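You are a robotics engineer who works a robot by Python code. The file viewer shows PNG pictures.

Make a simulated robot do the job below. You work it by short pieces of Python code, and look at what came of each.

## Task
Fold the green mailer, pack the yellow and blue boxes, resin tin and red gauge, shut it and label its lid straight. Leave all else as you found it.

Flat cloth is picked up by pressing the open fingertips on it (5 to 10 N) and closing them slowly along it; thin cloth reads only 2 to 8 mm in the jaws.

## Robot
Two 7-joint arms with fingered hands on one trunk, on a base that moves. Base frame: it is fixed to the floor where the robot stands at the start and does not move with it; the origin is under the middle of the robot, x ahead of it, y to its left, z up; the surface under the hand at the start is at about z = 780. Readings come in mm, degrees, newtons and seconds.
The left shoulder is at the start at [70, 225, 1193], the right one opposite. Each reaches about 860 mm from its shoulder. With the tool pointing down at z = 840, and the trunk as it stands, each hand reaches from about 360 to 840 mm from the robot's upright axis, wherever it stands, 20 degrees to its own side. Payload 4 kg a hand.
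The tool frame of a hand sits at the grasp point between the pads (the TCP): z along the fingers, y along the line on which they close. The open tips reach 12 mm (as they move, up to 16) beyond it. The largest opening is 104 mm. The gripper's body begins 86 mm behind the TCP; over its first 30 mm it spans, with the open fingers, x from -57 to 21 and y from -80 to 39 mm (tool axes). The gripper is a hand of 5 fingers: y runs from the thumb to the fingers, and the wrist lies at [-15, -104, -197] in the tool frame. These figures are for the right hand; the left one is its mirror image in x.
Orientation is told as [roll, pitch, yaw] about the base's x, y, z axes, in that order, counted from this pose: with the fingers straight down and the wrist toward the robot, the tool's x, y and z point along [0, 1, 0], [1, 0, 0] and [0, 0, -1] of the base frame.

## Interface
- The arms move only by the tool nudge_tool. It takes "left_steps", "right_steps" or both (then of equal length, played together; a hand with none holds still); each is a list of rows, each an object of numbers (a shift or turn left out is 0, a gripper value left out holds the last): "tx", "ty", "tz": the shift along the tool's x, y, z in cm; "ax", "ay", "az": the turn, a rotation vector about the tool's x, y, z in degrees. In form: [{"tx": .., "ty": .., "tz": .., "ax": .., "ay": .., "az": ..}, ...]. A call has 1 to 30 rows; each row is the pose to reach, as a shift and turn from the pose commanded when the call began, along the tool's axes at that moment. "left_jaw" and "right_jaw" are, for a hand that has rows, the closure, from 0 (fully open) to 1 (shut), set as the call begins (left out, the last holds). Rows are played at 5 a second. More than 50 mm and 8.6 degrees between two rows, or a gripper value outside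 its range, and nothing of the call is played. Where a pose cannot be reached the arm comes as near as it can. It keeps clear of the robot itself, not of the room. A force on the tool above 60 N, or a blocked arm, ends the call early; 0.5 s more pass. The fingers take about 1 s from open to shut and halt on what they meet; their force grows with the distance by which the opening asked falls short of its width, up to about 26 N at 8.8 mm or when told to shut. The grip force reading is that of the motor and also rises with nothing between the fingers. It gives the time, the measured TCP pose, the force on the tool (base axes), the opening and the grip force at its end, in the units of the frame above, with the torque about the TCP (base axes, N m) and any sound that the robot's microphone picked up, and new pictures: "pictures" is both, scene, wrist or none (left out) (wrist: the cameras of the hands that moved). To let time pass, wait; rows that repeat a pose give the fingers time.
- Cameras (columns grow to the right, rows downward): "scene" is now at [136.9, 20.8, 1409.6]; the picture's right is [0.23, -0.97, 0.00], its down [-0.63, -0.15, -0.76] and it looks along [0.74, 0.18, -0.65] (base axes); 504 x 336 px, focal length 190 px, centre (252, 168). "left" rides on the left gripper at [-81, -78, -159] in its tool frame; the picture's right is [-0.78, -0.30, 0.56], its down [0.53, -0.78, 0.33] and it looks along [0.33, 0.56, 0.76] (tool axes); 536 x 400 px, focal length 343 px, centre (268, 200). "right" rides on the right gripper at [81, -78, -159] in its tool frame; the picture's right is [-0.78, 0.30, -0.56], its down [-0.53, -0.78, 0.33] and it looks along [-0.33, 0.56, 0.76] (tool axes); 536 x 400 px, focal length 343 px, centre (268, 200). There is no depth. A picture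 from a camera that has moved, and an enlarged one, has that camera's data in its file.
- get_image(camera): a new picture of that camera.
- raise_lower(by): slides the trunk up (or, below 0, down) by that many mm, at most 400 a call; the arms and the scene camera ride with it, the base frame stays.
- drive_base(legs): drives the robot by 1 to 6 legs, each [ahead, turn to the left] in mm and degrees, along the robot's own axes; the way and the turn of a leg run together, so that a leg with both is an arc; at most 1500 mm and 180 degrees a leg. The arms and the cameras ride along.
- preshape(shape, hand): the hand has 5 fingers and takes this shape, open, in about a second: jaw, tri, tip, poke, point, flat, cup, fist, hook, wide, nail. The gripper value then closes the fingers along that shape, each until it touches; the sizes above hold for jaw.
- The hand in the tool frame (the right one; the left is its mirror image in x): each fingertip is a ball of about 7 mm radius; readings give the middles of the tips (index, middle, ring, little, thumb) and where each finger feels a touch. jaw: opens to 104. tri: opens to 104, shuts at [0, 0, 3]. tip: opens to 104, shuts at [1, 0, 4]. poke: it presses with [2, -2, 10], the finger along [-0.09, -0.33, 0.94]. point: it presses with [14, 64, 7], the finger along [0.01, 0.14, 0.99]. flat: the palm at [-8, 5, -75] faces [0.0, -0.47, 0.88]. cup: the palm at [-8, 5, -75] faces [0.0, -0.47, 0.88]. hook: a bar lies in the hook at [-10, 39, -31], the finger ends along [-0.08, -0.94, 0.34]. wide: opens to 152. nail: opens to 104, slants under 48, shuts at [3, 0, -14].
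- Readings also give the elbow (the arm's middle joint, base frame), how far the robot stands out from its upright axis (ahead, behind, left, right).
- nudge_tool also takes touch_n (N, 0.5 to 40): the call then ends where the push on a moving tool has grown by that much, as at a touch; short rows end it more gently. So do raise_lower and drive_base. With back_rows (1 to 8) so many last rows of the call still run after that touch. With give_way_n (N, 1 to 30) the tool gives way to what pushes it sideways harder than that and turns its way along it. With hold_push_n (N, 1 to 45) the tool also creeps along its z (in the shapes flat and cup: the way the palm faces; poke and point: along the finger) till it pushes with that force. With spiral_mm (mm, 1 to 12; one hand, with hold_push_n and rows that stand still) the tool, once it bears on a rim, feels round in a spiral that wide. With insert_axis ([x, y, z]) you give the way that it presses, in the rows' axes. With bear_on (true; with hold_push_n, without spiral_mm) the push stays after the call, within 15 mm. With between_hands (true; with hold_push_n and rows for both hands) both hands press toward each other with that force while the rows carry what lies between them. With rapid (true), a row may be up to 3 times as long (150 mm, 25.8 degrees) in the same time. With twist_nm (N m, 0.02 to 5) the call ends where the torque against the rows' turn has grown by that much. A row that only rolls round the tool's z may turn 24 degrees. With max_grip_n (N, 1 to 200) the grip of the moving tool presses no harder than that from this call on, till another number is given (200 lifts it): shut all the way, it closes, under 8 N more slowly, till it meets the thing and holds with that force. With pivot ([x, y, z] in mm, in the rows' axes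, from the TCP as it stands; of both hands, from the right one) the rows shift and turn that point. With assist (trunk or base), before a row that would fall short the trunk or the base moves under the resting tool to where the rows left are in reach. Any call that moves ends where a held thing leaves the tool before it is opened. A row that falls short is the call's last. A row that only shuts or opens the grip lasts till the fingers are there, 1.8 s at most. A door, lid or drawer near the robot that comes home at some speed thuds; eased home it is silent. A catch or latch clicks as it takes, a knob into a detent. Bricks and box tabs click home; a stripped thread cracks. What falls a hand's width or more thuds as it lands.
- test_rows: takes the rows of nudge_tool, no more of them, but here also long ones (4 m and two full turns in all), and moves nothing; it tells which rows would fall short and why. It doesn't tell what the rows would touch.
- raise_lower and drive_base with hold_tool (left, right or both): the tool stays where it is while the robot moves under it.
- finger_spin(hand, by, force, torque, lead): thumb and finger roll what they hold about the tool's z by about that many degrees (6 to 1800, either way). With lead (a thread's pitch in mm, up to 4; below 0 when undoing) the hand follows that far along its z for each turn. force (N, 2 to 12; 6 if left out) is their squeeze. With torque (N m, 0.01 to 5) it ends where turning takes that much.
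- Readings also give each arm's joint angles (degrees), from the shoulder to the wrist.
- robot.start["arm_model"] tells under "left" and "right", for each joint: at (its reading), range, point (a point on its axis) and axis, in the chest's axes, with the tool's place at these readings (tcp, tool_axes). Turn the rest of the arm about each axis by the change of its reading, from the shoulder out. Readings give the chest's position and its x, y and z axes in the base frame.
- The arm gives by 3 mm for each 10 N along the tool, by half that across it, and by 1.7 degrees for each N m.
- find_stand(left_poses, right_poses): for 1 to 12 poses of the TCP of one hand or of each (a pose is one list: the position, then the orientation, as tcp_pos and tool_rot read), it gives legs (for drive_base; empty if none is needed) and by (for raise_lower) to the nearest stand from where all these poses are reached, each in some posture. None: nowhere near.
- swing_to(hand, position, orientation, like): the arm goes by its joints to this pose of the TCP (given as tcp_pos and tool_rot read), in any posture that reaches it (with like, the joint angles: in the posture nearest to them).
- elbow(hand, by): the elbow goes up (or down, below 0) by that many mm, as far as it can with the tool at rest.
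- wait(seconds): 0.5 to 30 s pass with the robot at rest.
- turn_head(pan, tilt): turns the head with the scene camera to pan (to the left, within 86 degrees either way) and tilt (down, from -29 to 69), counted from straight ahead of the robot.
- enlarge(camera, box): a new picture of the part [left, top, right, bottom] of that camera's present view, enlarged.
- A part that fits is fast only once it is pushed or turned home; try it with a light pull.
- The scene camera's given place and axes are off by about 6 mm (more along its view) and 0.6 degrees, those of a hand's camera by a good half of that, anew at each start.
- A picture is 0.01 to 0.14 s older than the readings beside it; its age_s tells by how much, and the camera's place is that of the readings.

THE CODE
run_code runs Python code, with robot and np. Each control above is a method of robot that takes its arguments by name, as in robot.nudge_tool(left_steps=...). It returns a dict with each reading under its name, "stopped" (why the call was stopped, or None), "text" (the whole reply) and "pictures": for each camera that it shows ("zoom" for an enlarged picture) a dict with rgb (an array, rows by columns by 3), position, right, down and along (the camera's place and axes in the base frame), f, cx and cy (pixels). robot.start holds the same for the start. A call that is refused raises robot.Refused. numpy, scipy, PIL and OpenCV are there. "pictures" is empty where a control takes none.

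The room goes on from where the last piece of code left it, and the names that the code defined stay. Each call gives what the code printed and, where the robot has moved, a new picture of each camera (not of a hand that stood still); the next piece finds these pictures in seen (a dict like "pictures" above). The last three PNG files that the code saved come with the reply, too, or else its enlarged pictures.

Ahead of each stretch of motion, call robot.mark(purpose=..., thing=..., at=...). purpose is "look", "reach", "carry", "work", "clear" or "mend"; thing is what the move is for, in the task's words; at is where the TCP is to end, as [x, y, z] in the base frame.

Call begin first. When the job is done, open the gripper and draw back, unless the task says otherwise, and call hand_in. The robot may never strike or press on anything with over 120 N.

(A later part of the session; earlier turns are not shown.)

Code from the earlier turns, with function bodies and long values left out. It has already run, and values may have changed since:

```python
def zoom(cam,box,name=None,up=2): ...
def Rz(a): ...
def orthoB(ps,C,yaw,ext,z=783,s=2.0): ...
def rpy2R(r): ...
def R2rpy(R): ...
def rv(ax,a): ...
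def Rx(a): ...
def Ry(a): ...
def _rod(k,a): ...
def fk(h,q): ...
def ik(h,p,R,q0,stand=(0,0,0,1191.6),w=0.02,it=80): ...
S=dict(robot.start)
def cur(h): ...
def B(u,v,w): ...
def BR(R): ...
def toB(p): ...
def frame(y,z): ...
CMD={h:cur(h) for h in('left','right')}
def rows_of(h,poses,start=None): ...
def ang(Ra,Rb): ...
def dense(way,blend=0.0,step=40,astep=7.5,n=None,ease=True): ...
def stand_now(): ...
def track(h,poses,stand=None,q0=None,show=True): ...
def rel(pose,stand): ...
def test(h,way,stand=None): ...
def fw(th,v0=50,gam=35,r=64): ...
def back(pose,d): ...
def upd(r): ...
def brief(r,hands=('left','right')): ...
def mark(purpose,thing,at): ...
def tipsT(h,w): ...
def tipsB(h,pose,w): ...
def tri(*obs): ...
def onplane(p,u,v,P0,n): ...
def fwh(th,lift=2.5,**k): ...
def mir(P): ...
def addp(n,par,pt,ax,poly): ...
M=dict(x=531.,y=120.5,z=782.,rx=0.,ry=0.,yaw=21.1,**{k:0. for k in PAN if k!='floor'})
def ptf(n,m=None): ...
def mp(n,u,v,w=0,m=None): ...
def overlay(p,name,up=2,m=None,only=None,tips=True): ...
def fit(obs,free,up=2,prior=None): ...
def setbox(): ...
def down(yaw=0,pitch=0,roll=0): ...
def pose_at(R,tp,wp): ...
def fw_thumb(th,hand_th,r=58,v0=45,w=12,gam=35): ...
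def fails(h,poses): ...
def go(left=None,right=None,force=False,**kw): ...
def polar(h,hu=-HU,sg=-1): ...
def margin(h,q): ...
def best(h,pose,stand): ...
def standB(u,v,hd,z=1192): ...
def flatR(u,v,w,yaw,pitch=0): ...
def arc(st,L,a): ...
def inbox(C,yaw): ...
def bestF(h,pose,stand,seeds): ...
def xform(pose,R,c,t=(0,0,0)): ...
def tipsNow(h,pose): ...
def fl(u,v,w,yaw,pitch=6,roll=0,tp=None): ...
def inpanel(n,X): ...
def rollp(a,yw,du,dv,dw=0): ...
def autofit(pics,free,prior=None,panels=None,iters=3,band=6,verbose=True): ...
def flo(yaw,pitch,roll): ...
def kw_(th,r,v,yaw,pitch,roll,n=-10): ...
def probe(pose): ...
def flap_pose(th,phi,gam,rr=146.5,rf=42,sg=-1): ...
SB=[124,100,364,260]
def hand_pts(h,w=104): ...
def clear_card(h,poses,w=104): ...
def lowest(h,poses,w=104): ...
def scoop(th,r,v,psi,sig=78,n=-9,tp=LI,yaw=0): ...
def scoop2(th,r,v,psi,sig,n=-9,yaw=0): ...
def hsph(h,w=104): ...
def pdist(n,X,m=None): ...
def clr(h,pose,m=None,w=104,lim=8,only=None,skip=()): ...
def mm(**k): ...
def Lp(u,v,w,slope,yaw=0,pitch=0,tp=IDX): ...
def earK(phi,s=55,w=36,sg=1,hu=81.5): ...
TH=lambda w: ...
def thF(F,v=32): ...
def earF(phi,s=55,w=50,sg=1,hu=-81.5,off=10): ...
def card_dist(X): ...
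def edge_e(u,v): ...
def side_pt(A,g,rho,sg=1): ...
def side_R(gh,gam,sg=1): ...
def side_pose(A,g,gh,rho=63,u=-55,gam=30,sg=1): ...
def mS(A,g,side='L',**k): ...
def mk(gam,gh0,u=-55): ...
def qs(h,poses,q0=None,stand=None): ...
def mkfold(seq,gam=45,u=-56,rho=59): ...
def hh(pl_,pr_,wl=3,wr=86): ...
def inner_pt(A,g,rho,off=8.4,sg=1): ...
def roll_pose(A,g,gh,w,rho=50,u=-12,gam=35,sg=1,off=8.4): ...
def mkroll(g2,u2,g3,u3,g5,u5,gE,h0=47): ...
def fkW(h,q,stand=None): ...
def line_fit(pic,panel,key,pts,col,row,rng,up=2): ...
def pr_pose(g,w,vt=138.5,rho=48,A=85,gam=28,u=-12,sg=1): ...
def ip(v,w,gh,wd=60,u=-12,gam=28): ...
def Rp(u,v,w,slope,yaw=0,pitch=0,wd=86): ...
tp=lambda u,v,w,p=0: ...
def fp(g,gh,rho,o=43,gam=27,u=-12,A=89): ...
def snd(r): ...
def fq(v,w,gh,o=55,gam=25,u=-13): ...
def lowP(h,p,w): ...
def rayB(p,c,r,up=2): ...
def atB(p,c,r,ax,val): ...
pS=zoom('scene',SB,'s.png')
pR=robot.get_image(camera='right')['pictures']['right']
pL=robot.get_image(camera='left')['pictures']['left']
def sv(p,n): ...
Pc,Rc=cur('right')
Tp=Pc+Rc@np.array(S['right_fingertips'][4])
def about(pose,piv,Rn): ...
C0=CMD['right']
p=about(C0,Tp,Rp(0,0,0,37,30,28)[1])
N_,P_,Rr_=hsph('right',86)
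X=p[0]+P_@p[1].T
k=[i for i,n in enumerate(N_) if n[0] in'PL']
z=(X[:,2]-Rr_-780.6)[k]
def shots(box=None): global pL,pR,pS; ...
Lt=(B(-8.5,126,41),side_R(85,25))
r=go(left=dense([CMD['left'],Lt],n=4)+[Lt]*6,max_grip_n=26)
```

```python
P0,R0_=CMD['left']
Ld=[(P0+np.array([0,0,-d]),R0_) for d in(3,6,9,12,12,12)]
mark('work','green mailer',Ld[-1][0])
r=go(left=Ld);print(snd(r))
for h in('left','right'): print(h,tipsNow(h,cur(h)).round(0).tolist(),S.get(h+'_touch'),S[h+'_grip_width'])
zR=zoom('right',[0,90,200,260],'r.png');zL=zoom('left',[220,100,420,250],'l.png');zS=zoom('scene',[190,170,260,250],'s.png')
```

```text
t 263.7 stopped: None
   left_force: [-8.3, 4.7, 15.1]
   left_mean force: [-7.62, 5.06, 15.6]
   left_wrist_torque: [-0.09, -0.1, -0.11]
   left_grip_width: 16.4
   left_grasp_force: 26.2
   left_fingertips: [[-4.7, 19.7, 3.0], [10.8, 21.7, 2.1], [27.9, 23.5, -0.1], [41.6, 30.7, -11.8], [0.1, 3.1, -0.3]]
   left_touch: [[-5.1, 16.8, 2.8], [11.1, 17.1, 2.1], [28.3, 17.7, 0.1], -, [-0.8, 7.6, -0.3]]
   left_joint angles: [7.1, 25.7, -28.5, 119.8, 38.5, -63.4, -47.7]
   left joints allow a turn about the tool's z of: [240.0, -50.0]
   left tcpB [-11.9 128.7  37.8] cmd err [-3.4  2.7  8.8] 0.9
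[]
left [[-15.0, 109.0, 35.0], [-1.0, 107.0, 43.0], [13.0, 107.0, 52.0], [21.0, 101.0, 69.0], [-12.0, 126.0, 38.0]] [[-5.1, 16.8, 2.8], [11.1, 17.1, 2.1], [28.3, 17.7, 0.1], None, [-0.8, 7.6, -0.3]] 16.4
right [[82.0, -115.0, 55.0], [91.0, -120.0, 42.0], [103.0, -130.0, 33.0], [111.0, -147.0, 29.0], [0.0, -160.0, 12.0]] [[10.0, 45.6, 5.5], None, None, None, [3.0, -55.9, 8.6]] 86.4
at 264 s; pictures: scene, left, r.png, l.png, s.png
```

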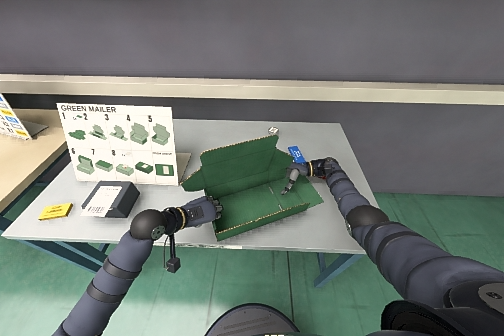

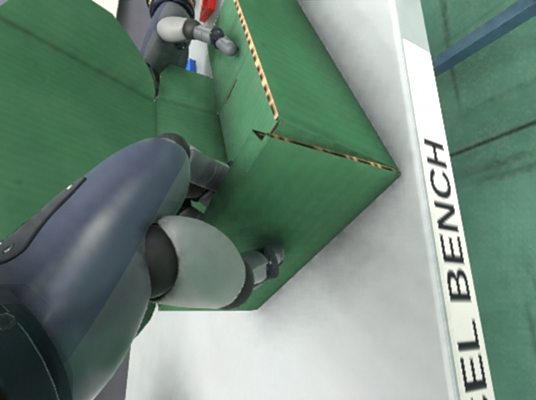

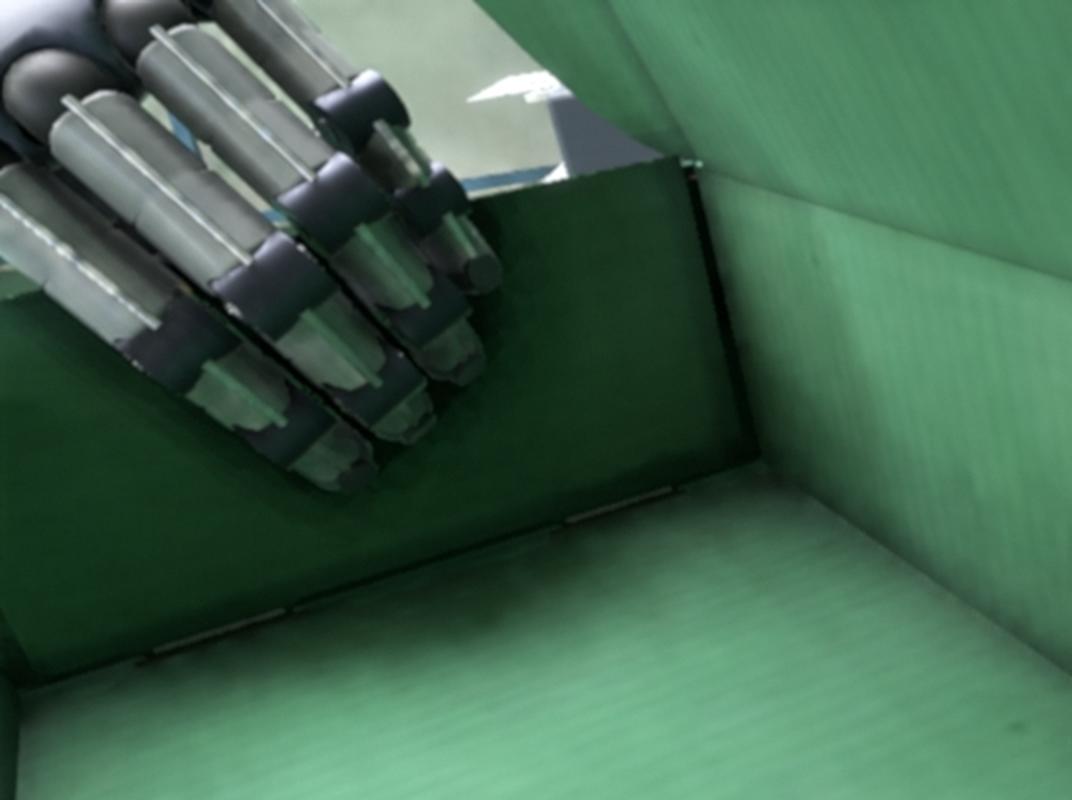

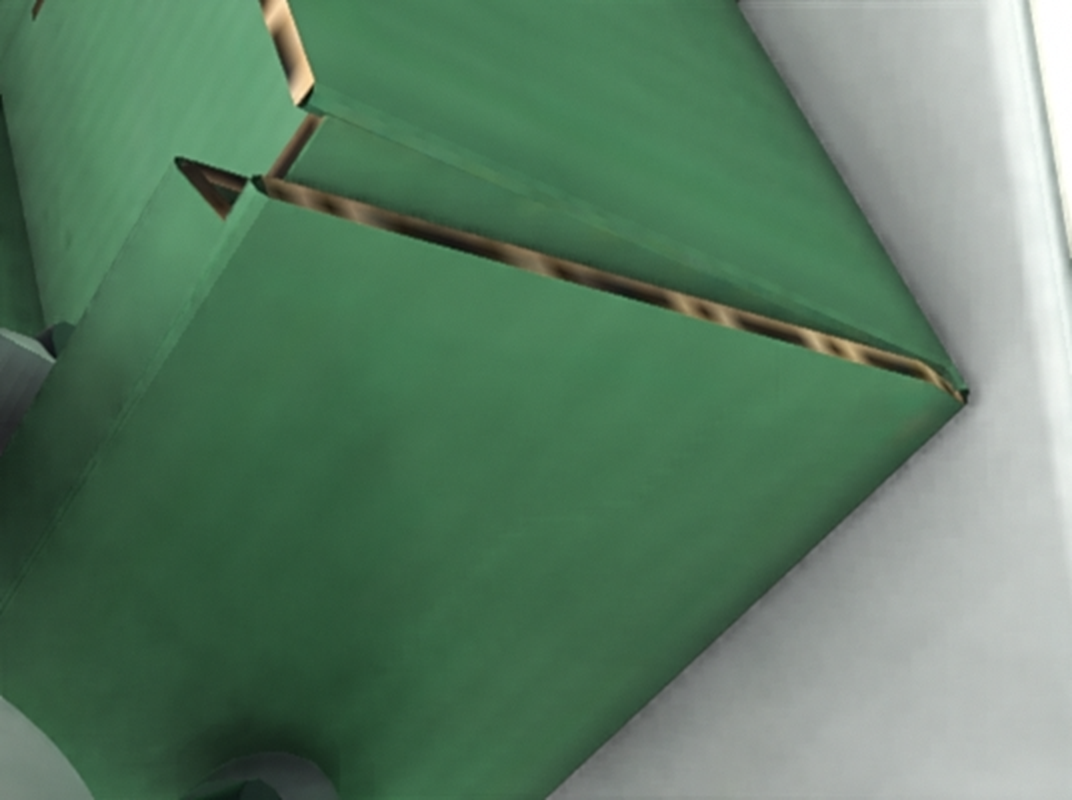

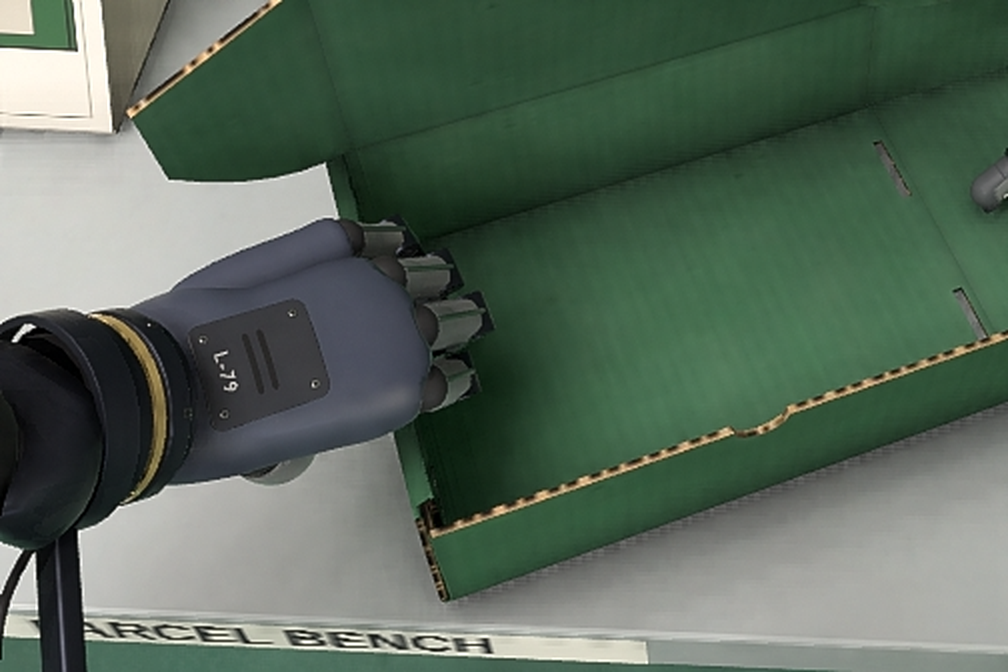

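```python
zT=zoom('right',[95,180,145,205],'r.png');zT2=zoom('right',[10,205,65,245],'r2.png');zL2=zoom('left',[235,110,305,162],'l.png')
pR=robot.get_image(camera='right')['pictures']['right']
```

```text
at 264 s; pictures: r.png, r2.png, l.png
```

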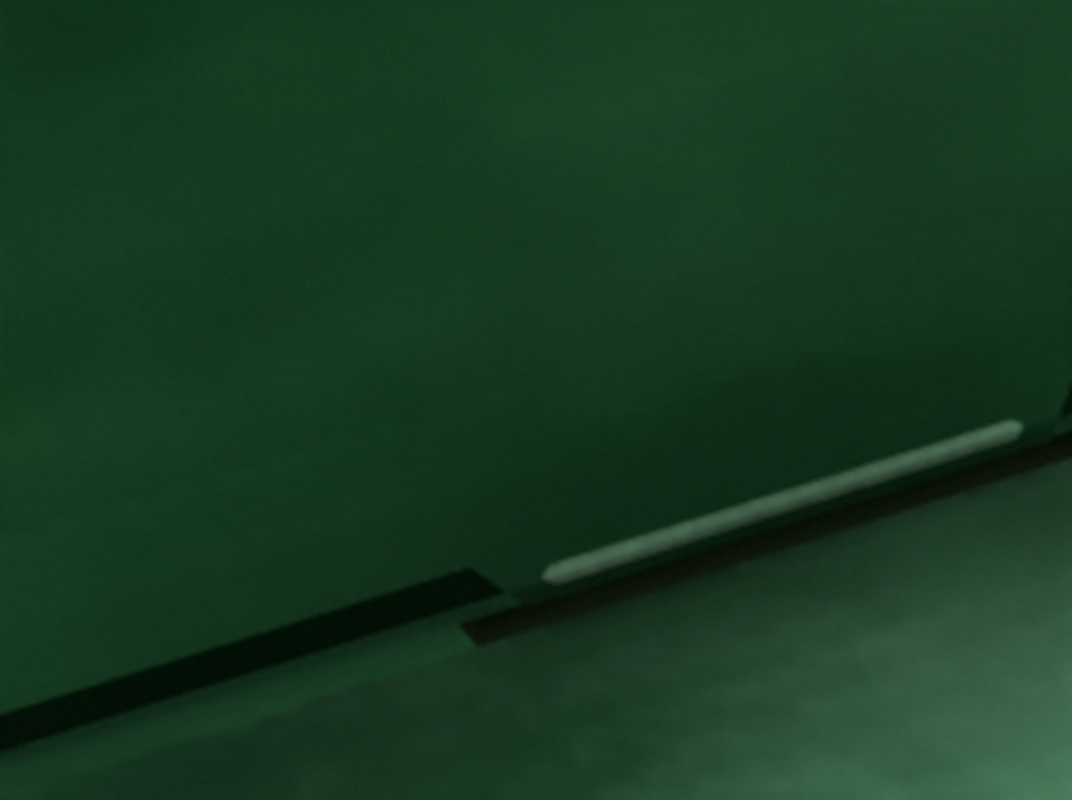

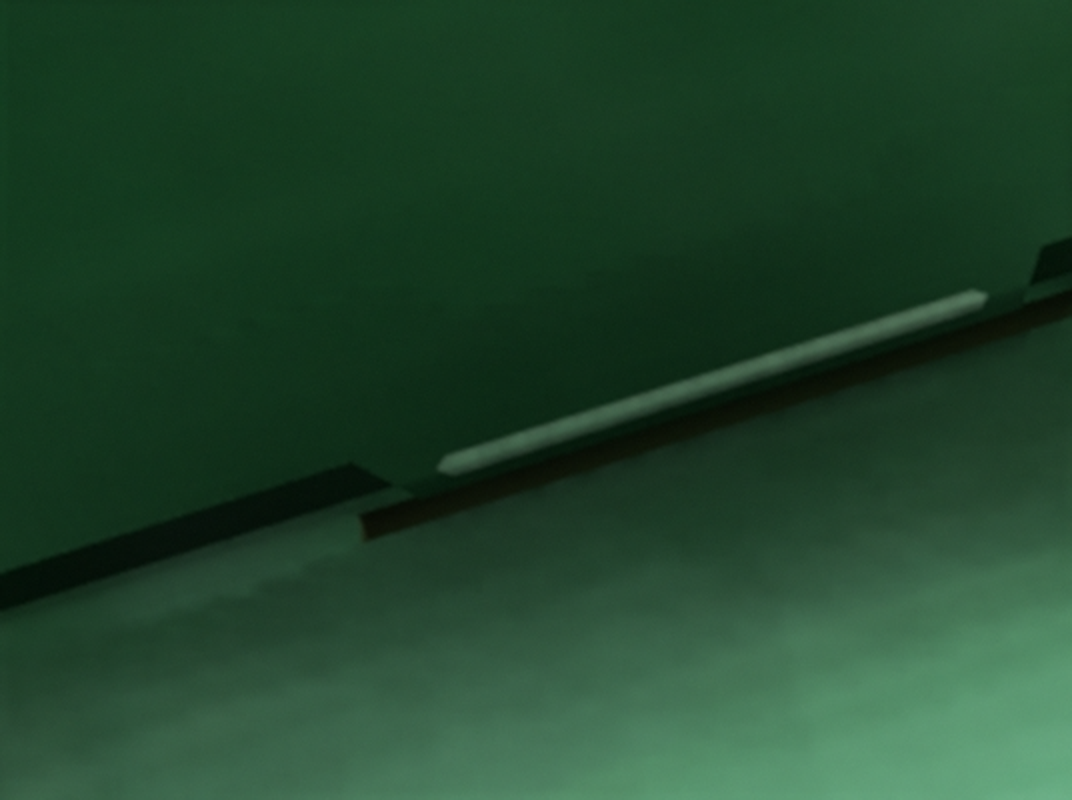

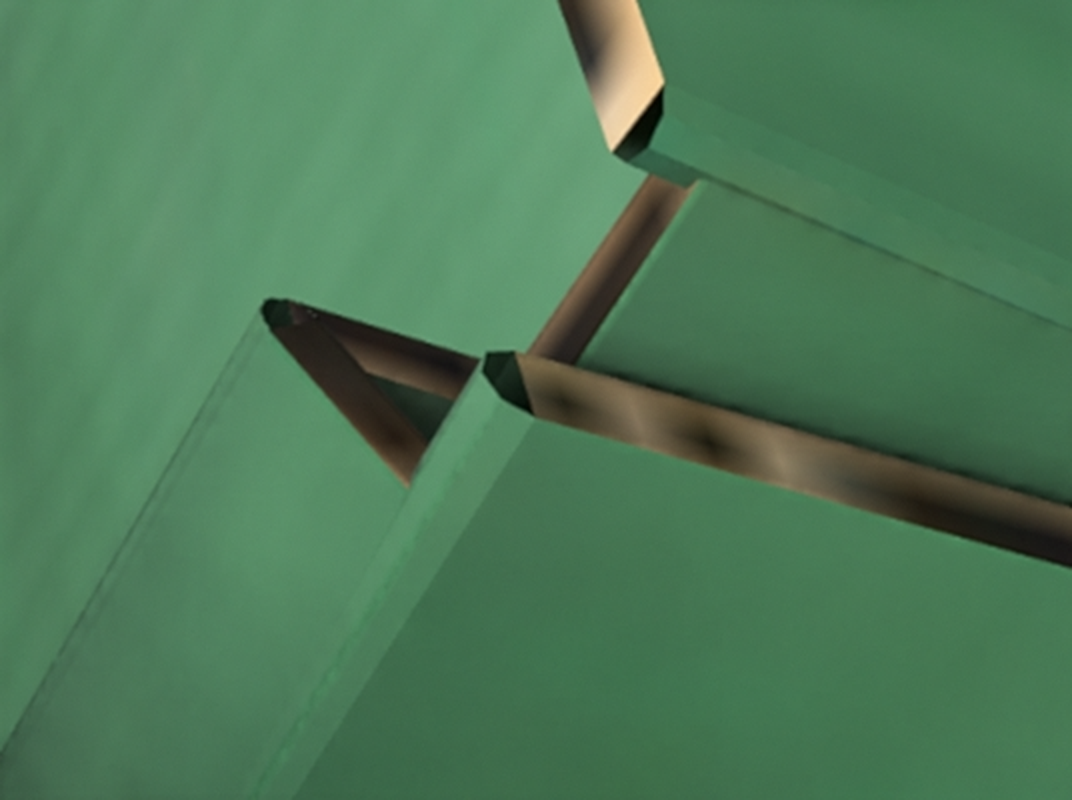

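```python
Ld=[(B(-8.5,126.5,w),side_R(86,25)) for w in(26,22,18,14,11,9,9,9)]
mark('work','green mailer',Ld[-1][0])
r=go(left=Ld,max_grip_n=8);print(snd(r))
for h in('left','right'): print(h,tipsNow(h,cur(h)).round(0).tolist(),S.get(h+'_touch'),S[h+'_grip_width'])
zR=zoom('right',[0,90,200,260],'r.png');zL=zoom('left',[180,60,420,240],'l.png');zT=zoom('right',[95,180,145,205],'s.png')
```

```text
t 265.3 stopped: None
   left_force: [-2.6, 2.5, 14.7]
   left_mean force: [-3.0, 3.0, 14.06]
   left_wrist_torque: [-0.23, 0.22, 0.02]
   left_grip_width: 16.7
   left_grasp_force: 8.2
   left_fingertips: [[-5.7, 20.5, 3.0], [11.0, 25.1, 3.1], [27.9, 23.5, -0.1], [42.3, 30.2, -11.7], [0.9, 1.3, 1.1]]
   left_touch: [[-5.3, 14.9, 3.0], -, [27.6, 17.2, -0.1], -, [-0.5, 6.0, 1.5]]
   left_joint angles: [6.7, 25.3, -29.7, 116.9, 37.8, -61.7, -48.7]
   left joints allow a turn about the tool's z of: [230.0, -50.0]
   left tcpB [-11.  127.7  17.4] cmd err [-2.5  1.2  8.4] 0.9
[]
left [[-15.0, 107.0, 14.0], [0.0, 103.0, 21.0], [14.0, 105.0, 31.0], [22.0, 100.0, 48.0], [-10.0, 126.0, 17.0]] [[-5.3, 14.9, 3.0], None, [27.6, 17.2, -0.1], None, [-0.5, 6.0, 1.5]] 16.7
right [[80.0, -114.0, 54.0], [91.0, -120.0, 42.0], [103.0, -130.0, 32.0], [112.0, -147.0, 29.0], [0.0, -161.0, 11.0]] [[8.8, 46.1, 4.9], None, None, None, [4.3, -56.3, 7.8]] 85.6
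at 265 s; pictures: scene, left, r.png, l.png, s.png
```

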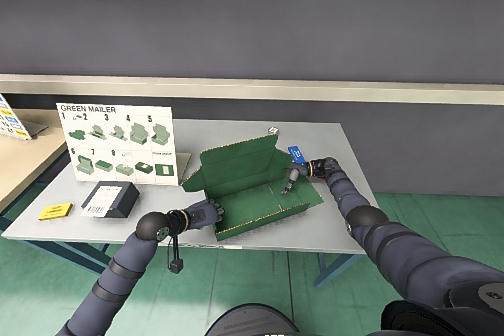

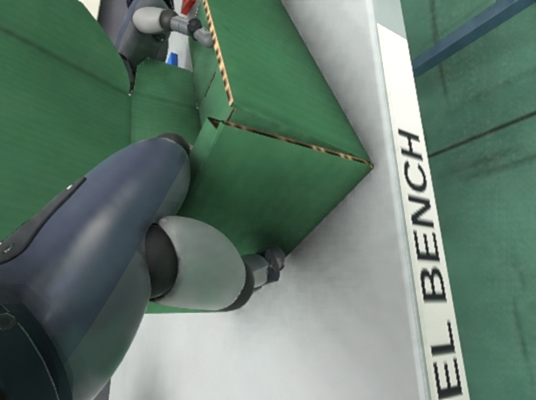

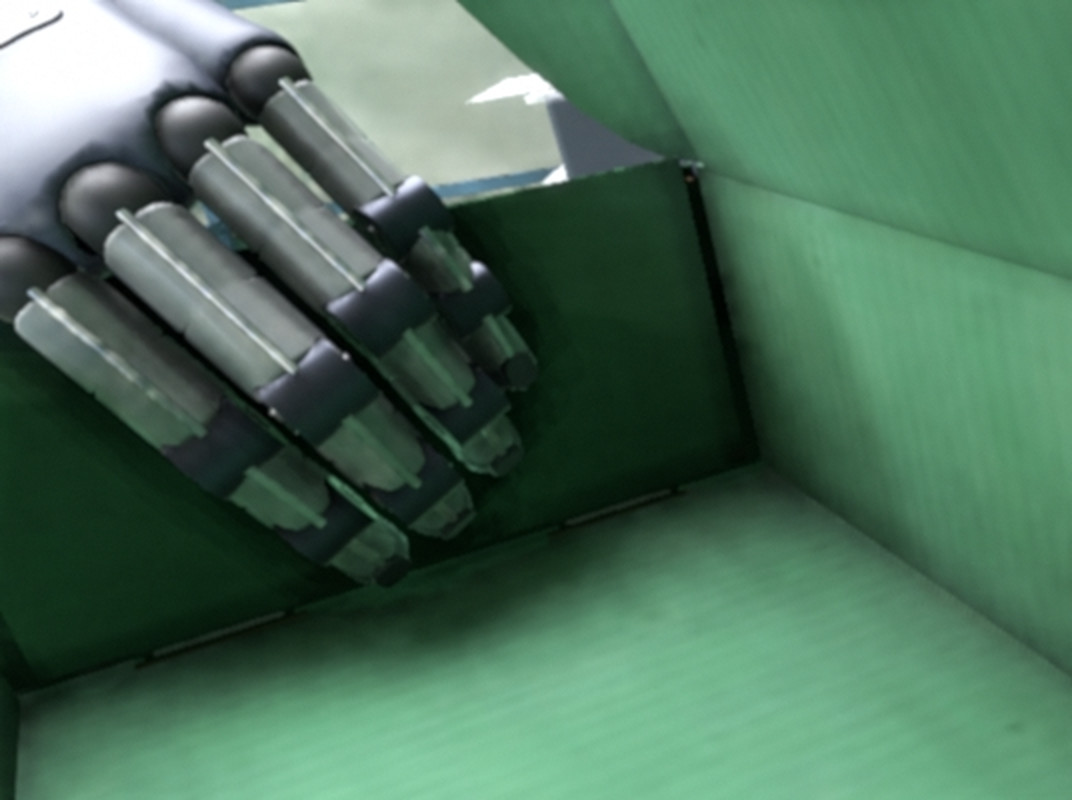

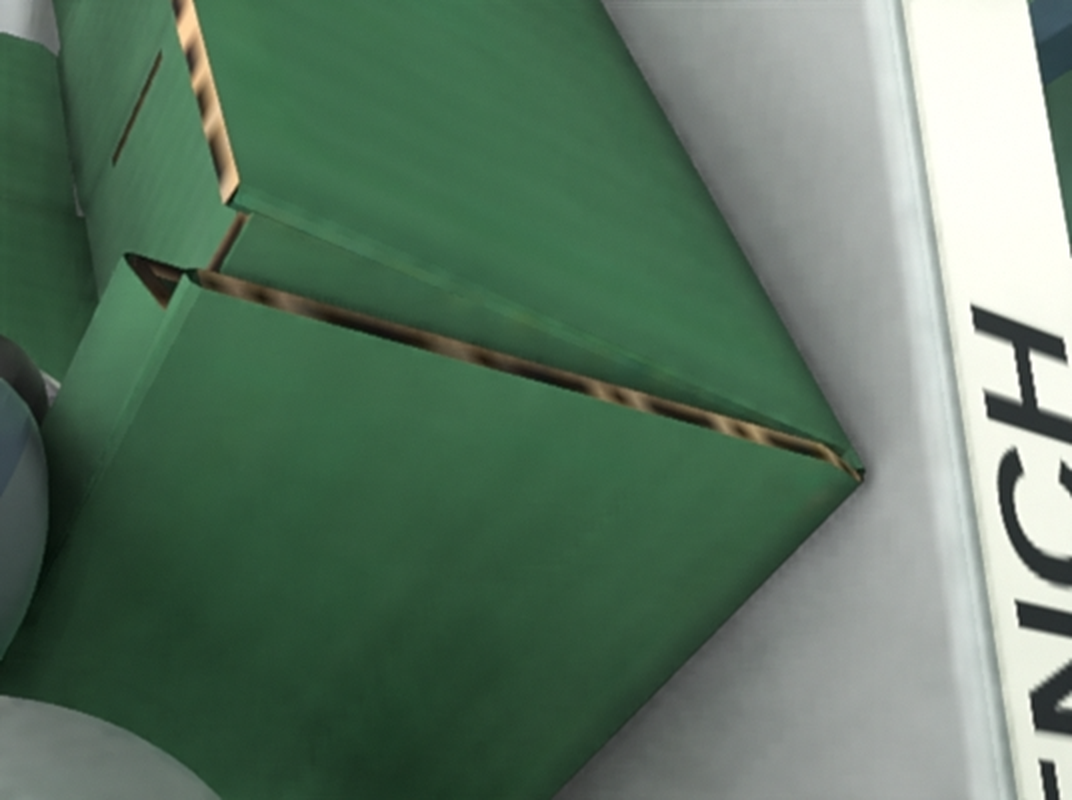

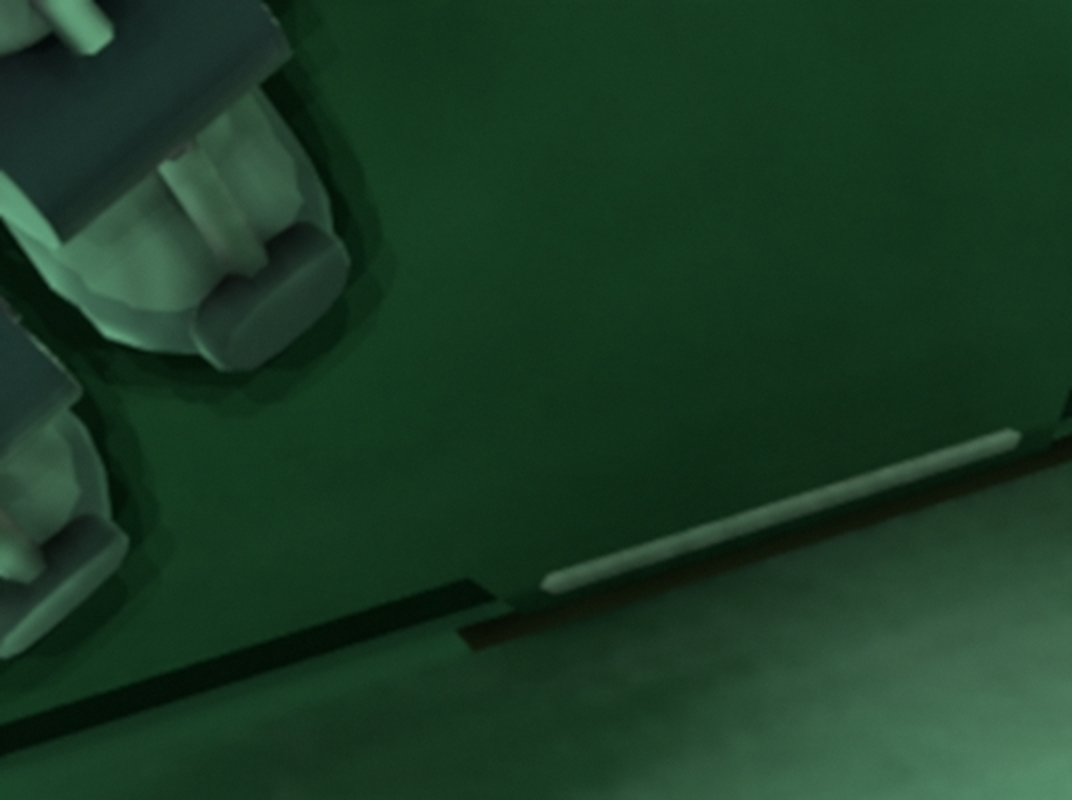

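```python
Ld=[(B(-8.5,126.5,w),side_R(86,g)) for w,g in((8,27),(6.5,29),(5,31),(3,33),(3,33),(3,33))]
mark('work','green mailer',Ld[-1][0])
r=go(left=Ld);print(snd(r))
for h in('left','right'): print(h,tipsNow(h,cur(h)).round(0).tolist(),S.get(h+'_touch'),S[h+'_grip_width'])
zR=zoom('right',[0,90,200,260],'r.png');zL=zoom('left',[180,60,420,240],'l.png');zT=zoom('right',[95,180,145,205],'s.png')
```

```text
t 266.7 stopped: None
   left_force: [4.4, 9.2, 29.2]
   left_mean force: [5.25, 9.36, 29.78]
   left_wrist_torque: [-1.42, 1.61, 0.17]
   left_grip_width: 17.1
   left_grasp_force: 7.7
   left_fingertips: [[-5.4, 19.4, 3.1], [11.0, 25.1, 3.1], [27.4, 21.5, -0.4], [42.3, 30.2, -11.7], [-0.3, -1.4, 1.2]]
   left_touch: [-, -, [27.6, 15.3, -0.4], -, [-2.5, 4.4, 1.5]]
   left_joint angles: [3.6, 24.6, -29.5, 118.6, 32.0, -57.4, -49.8]
   left joints allow a turn about the tool's z of: [240.0, -50.0]
   heard: click, click
   left tcpB [ -8.1 127.3  18.3] cmd err [ 0.4  0.8 15.3] 3.0
['heard: click, click']
left [[-11.0, 107.0, 15.0], [3.0, 103.0, 23.0], [15.0, 107.0, 34.0], [23.0, 100.0, 52.0], [-8.0, 129.0, 17.0]] [None, None, [27.6, 15.3, -0.4], None, [-2.5, 4.4, 1.5]] 17.1
right [[80.0, -115.0, 53.0], [91.0, -120.0, 42.0], [103.0, -130.0, 32.0], [112.0, -147.0, 29.0], [0.0, -161.0, 11.0]] [[9.4, 45.0, 4.9], None, None, None, [4.1, -55.9, 8.5]] 86.1
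at 267 s; pictures: scene, left, r.png, l.png, s.png
```

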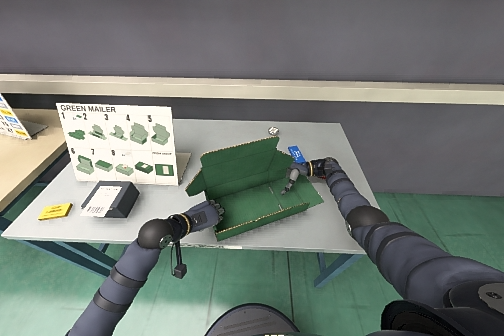

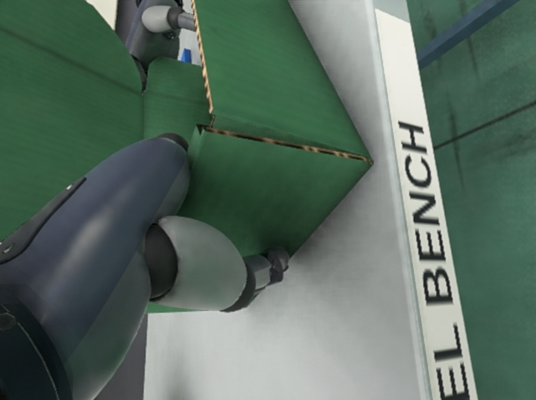

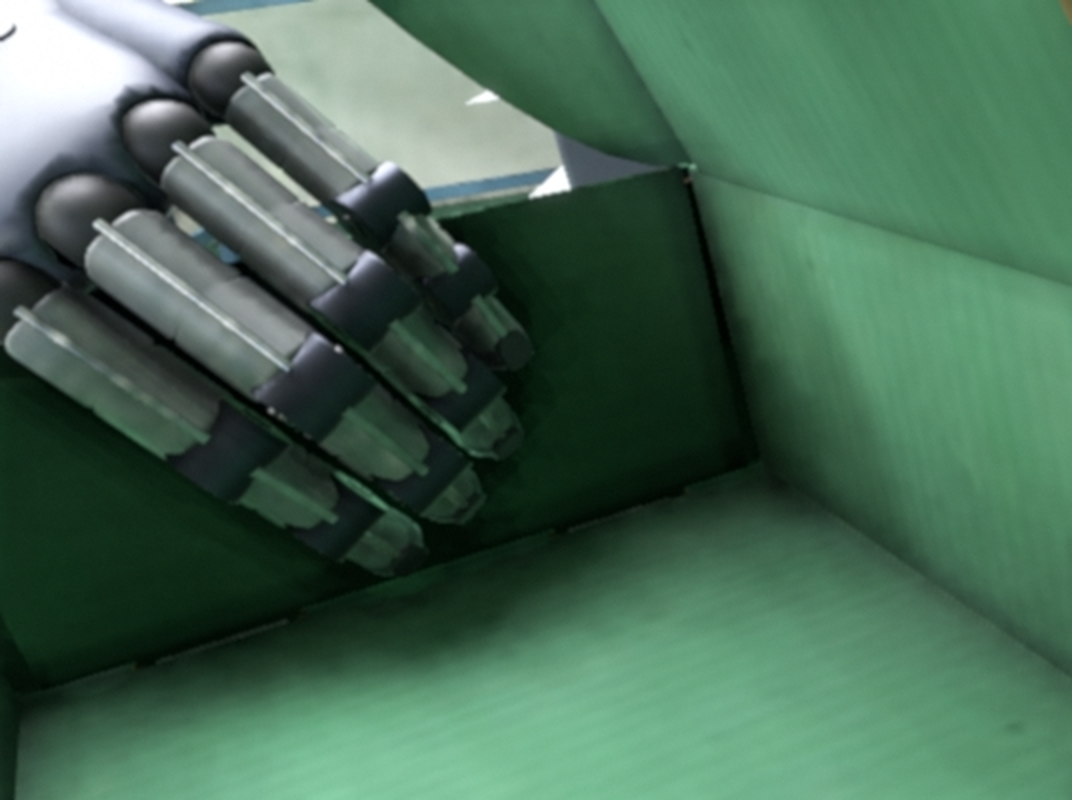

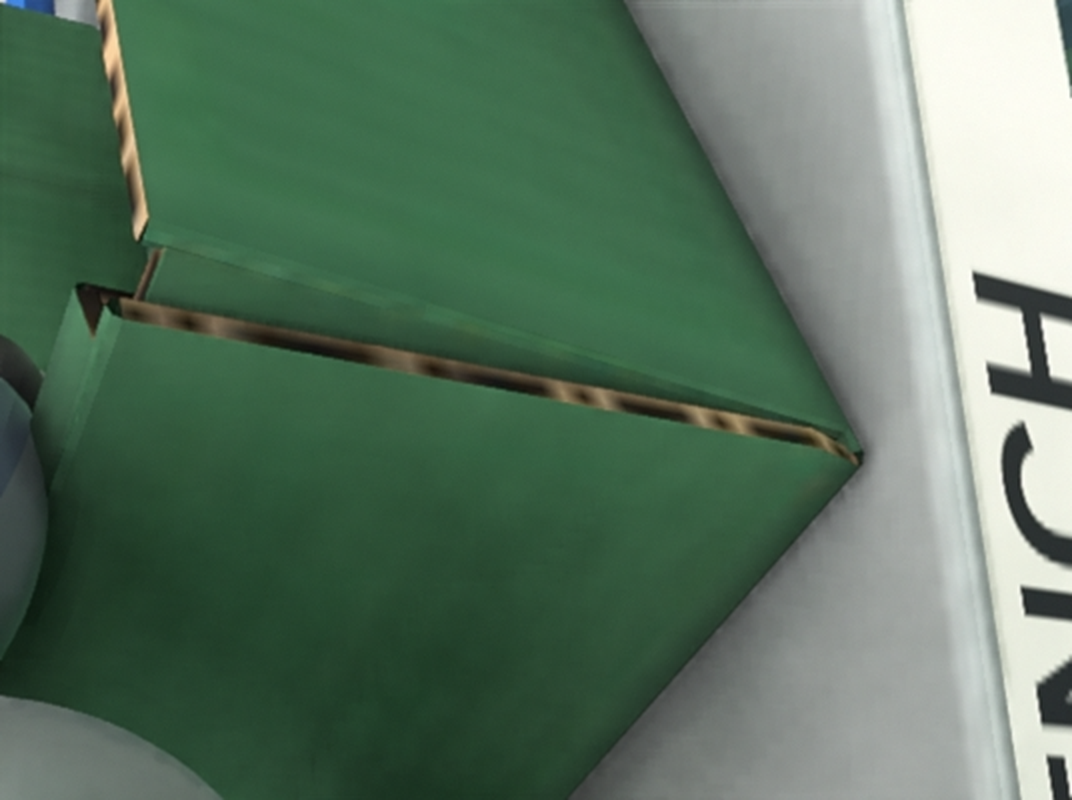

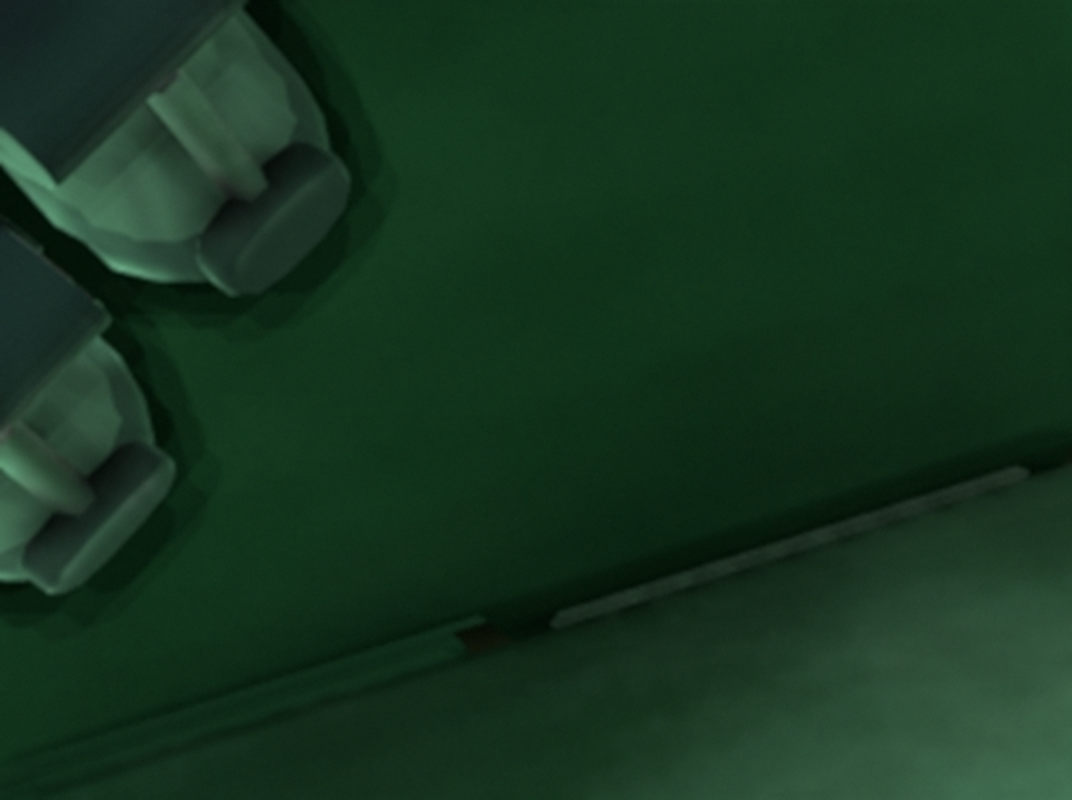

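```python
shots()
```

```text
at 267 s; pictures: s.png, r.png, l.png
```

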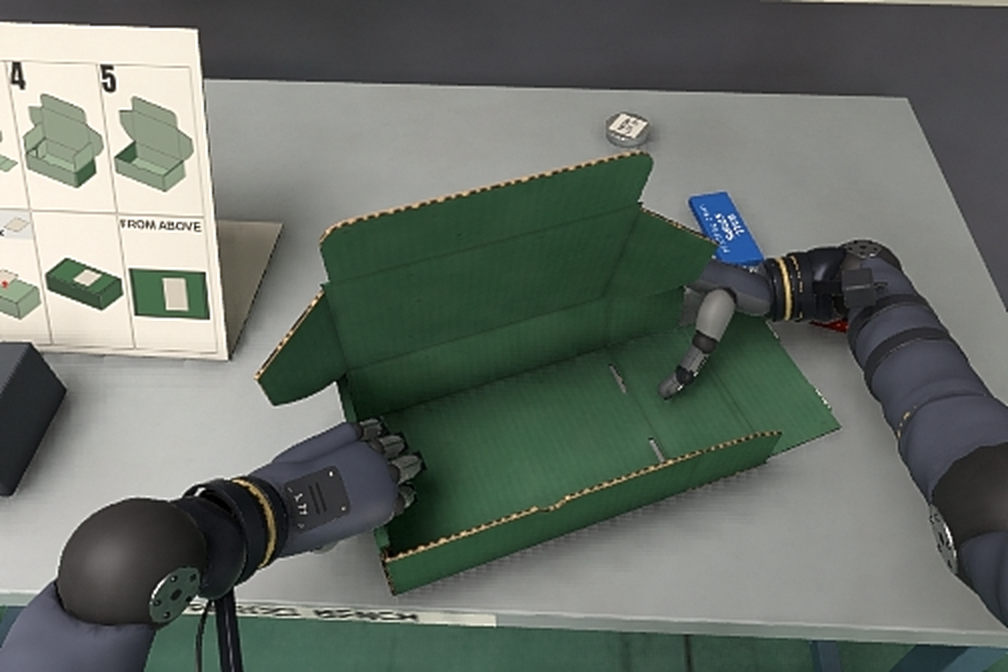

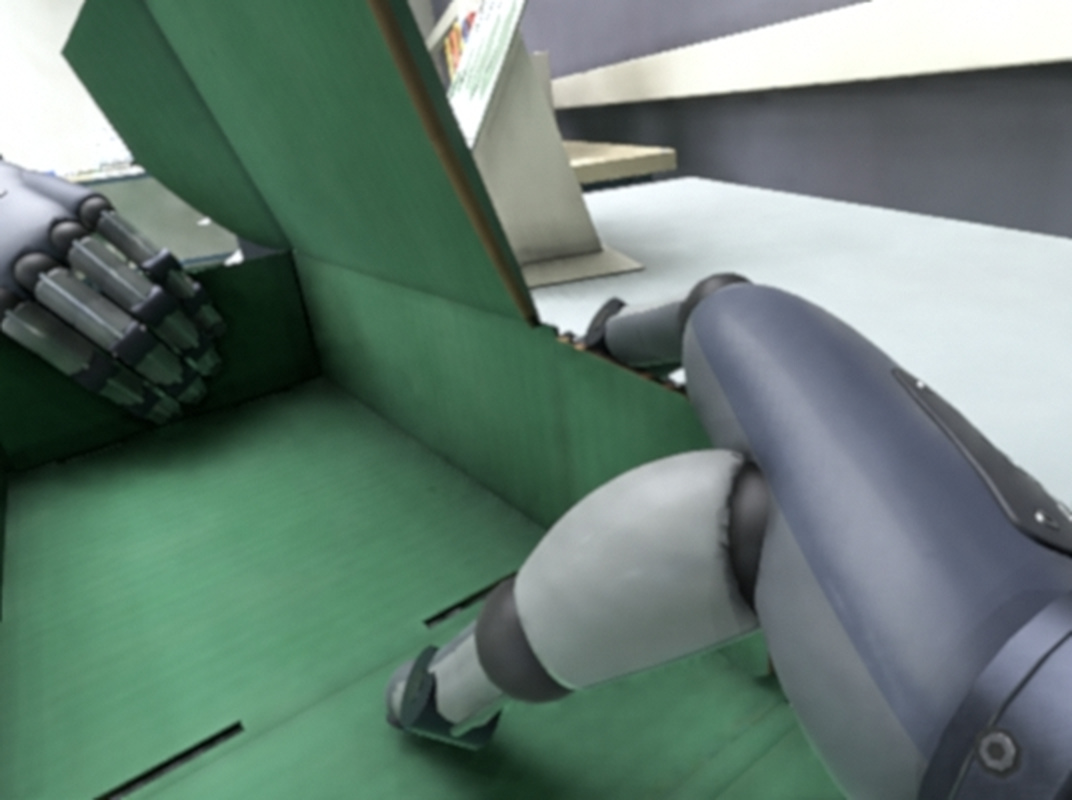

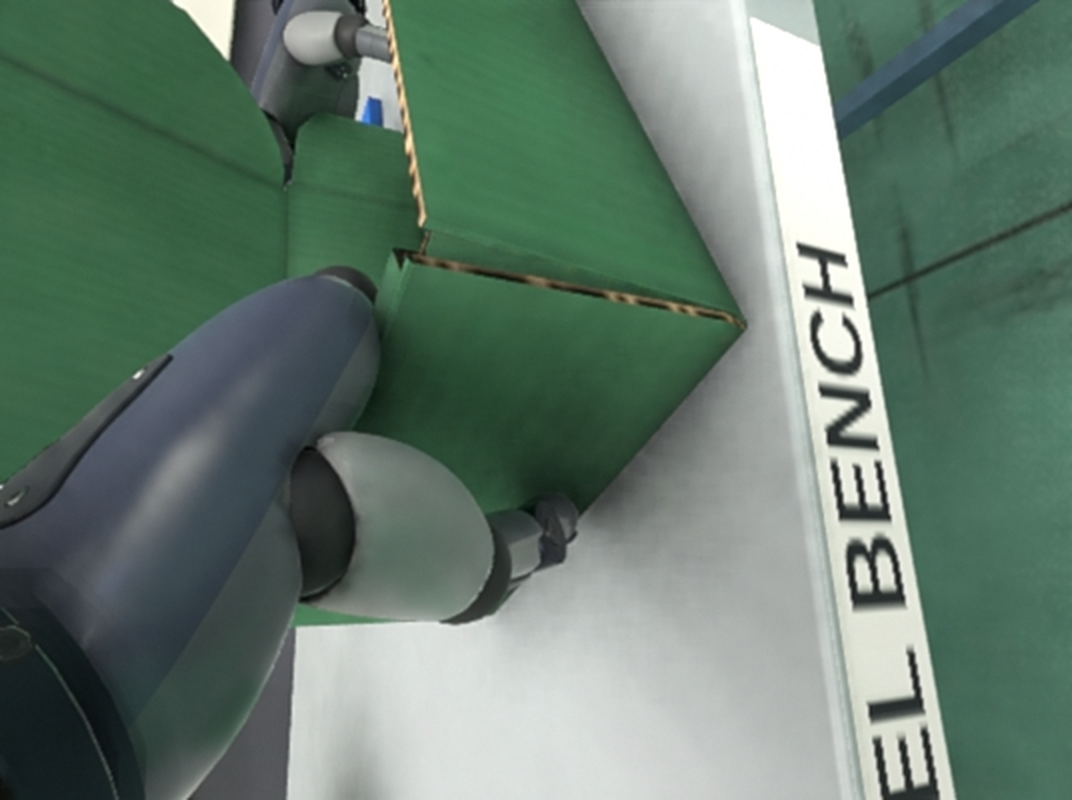

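```python
M.update(oL=90,sL=85,iL=95,eFL=90,eKL=90)
obs=[(pL,'floor',(-82.5,125.5,-1),745,326),(pL,'F',(-158.5,122,0),423,223),
(pS,'floor',(-82.5,125.5,-1),394,595),(pS,'F',(-158.5,122,0),387,561),(pS,'floor',(60,-120,1.4),612,365),(pS,'floor',(27,-120,1.4),626,392),(pS,'floor',(-27,-120,1.4),652,439),
(pS,'K',(158.5,-122,0),607,298),(pS,'eFR',(-140,-200,0),782,434),(pS,'lid',(318,-115.5,0),640,203),(pS,'lid',(318,115.5,0),326,284),(pS,'dR',(287.5,-183,0),716,241),(pS,'dL',(287.5,183,0),258,378),(pS,'dL',(227,183,0),274,404),(pS,'tuck',(384,-102,0),650,155),(pS,'iR',(-76,-285,0),840,428),
(pR,'floor',(27,-120,1.4),426,624),(pR,'floor',(-27,-120,1.4),241,725),(pR,'floor',(81.5,116,1.4),325,375),(pR,'K',(158.5,-122,0),553,326),(pR,'eKR',(152.5,-175,0),688,392)]
fit(obs,['x','y','yaw','F','K','eKR','eFR','lid','tuck','dL','dR']);setbox()
overlay(pR,'r.png');overlay(pL,'l.png');overlay(pS,'s.png')
```

```text
{'x': 531.6, 'y': 152.7, 'yaw': 35.2, 'F': 83.7, 'K': 89.6, 'eKR': 3.2, 'eFR': -0.7, 'lid': 16.9, 'tuck': 3.6, 'dL': 35.1, 'dR': 29.7} res mm [3.4 0.4 1.  0.7 1.  0.8 0.7 3.3 0.2 1.1 3.6 2.5 1.3 1.8 2.6 1.1 1.6 2.  3.7 0.3 0.4]
at 267 s; pictures: r.png, l.png, s.png
```

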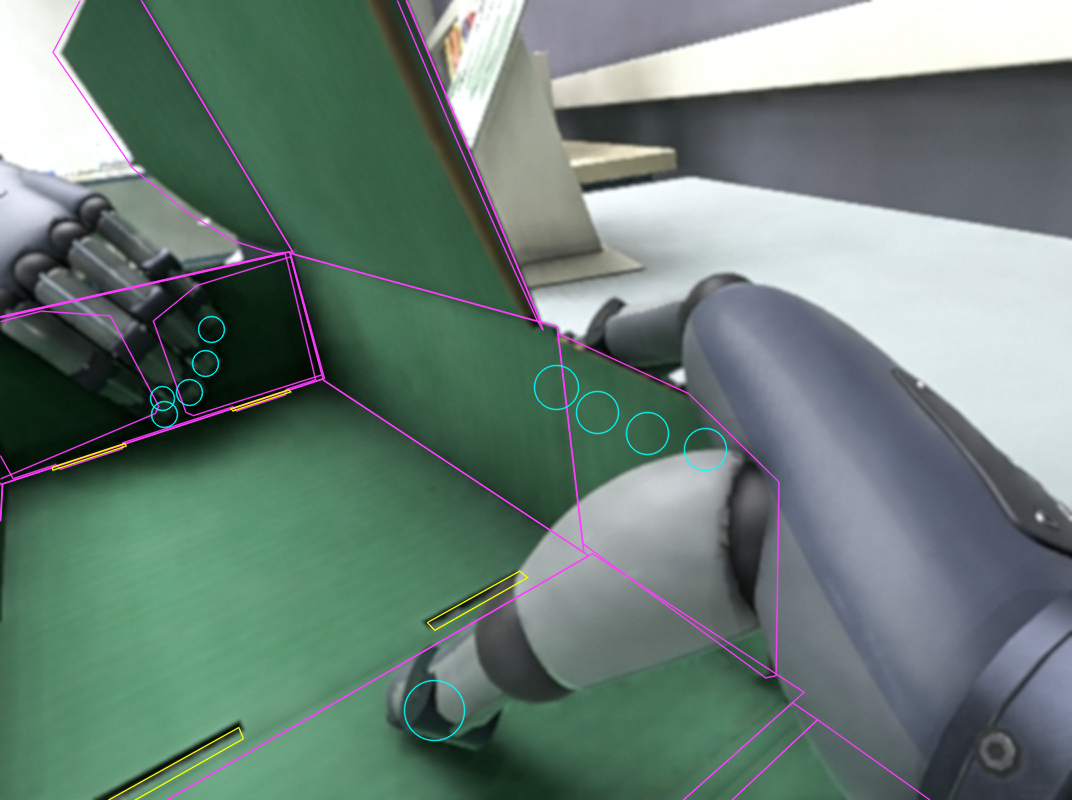

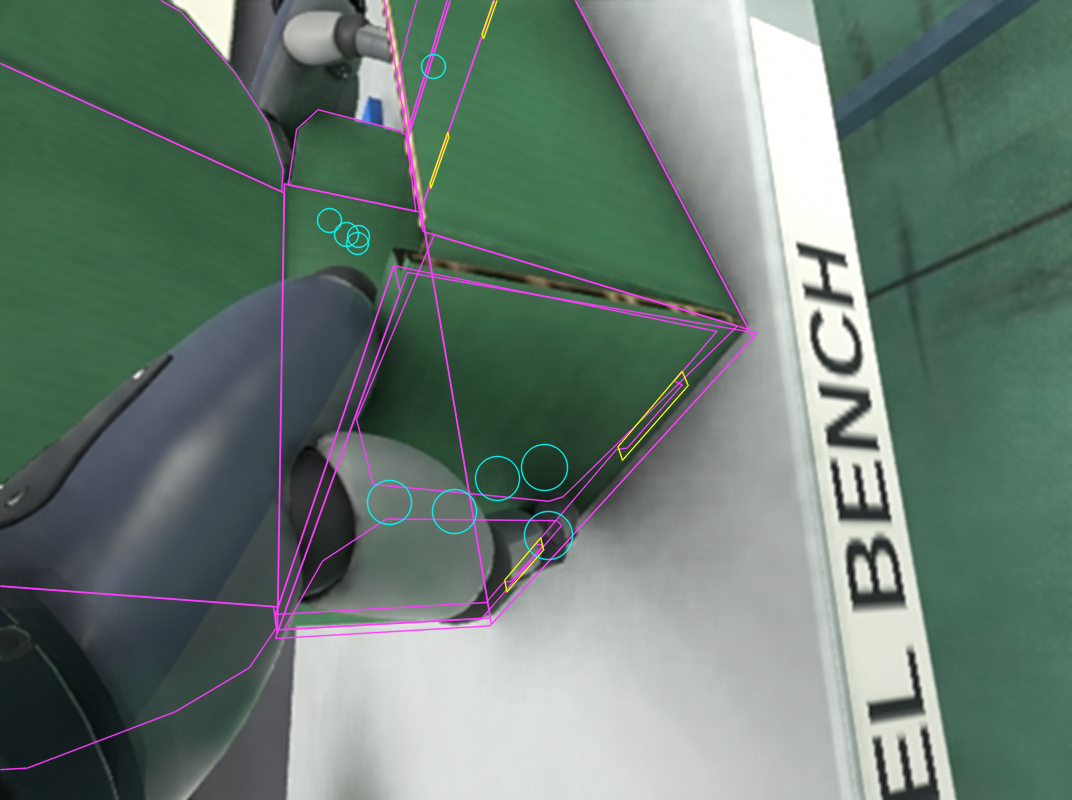

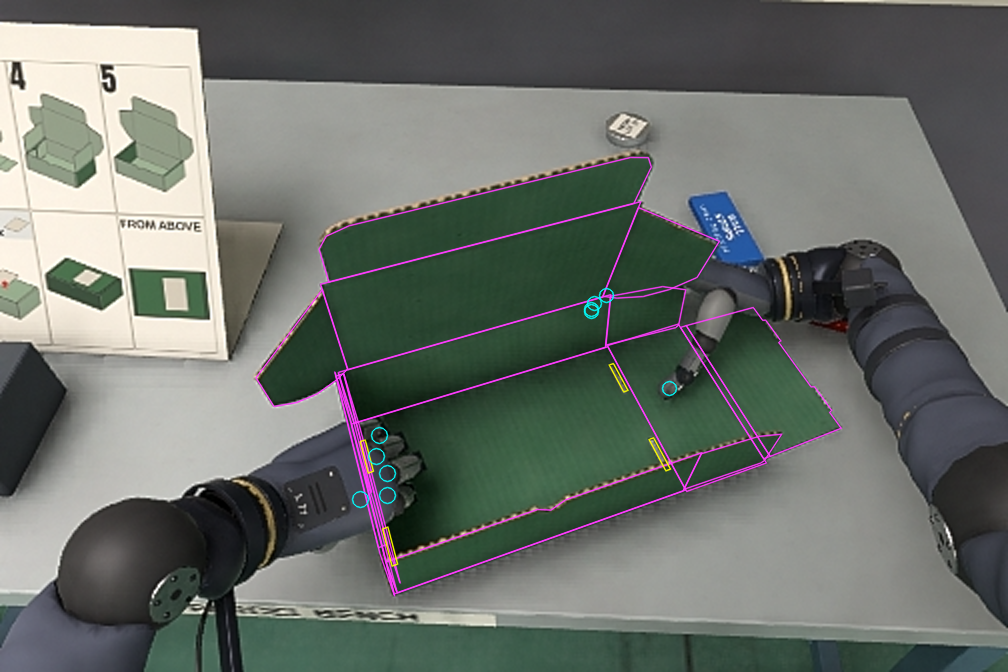

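```python
import linecache
fn=go.__code__.co_filename;print(fn,shots.__code__.co_filename,mkfold.__code__.co_filename,roll_pose.__code__.co_filename,pr_pose.__code__.co_filename,fq.__code__.co_filename)
ks=[k for k in linecache.cache if k[:4]==fn[:4]];print(len(ks),ks[-5:])
```

```text
code22 code164 code108 code113 code131 code147
173 ['code168', 'code169', 'code170', 'code171', 'code172']
at 267 s; pictures: none, as the robot has not moved
```

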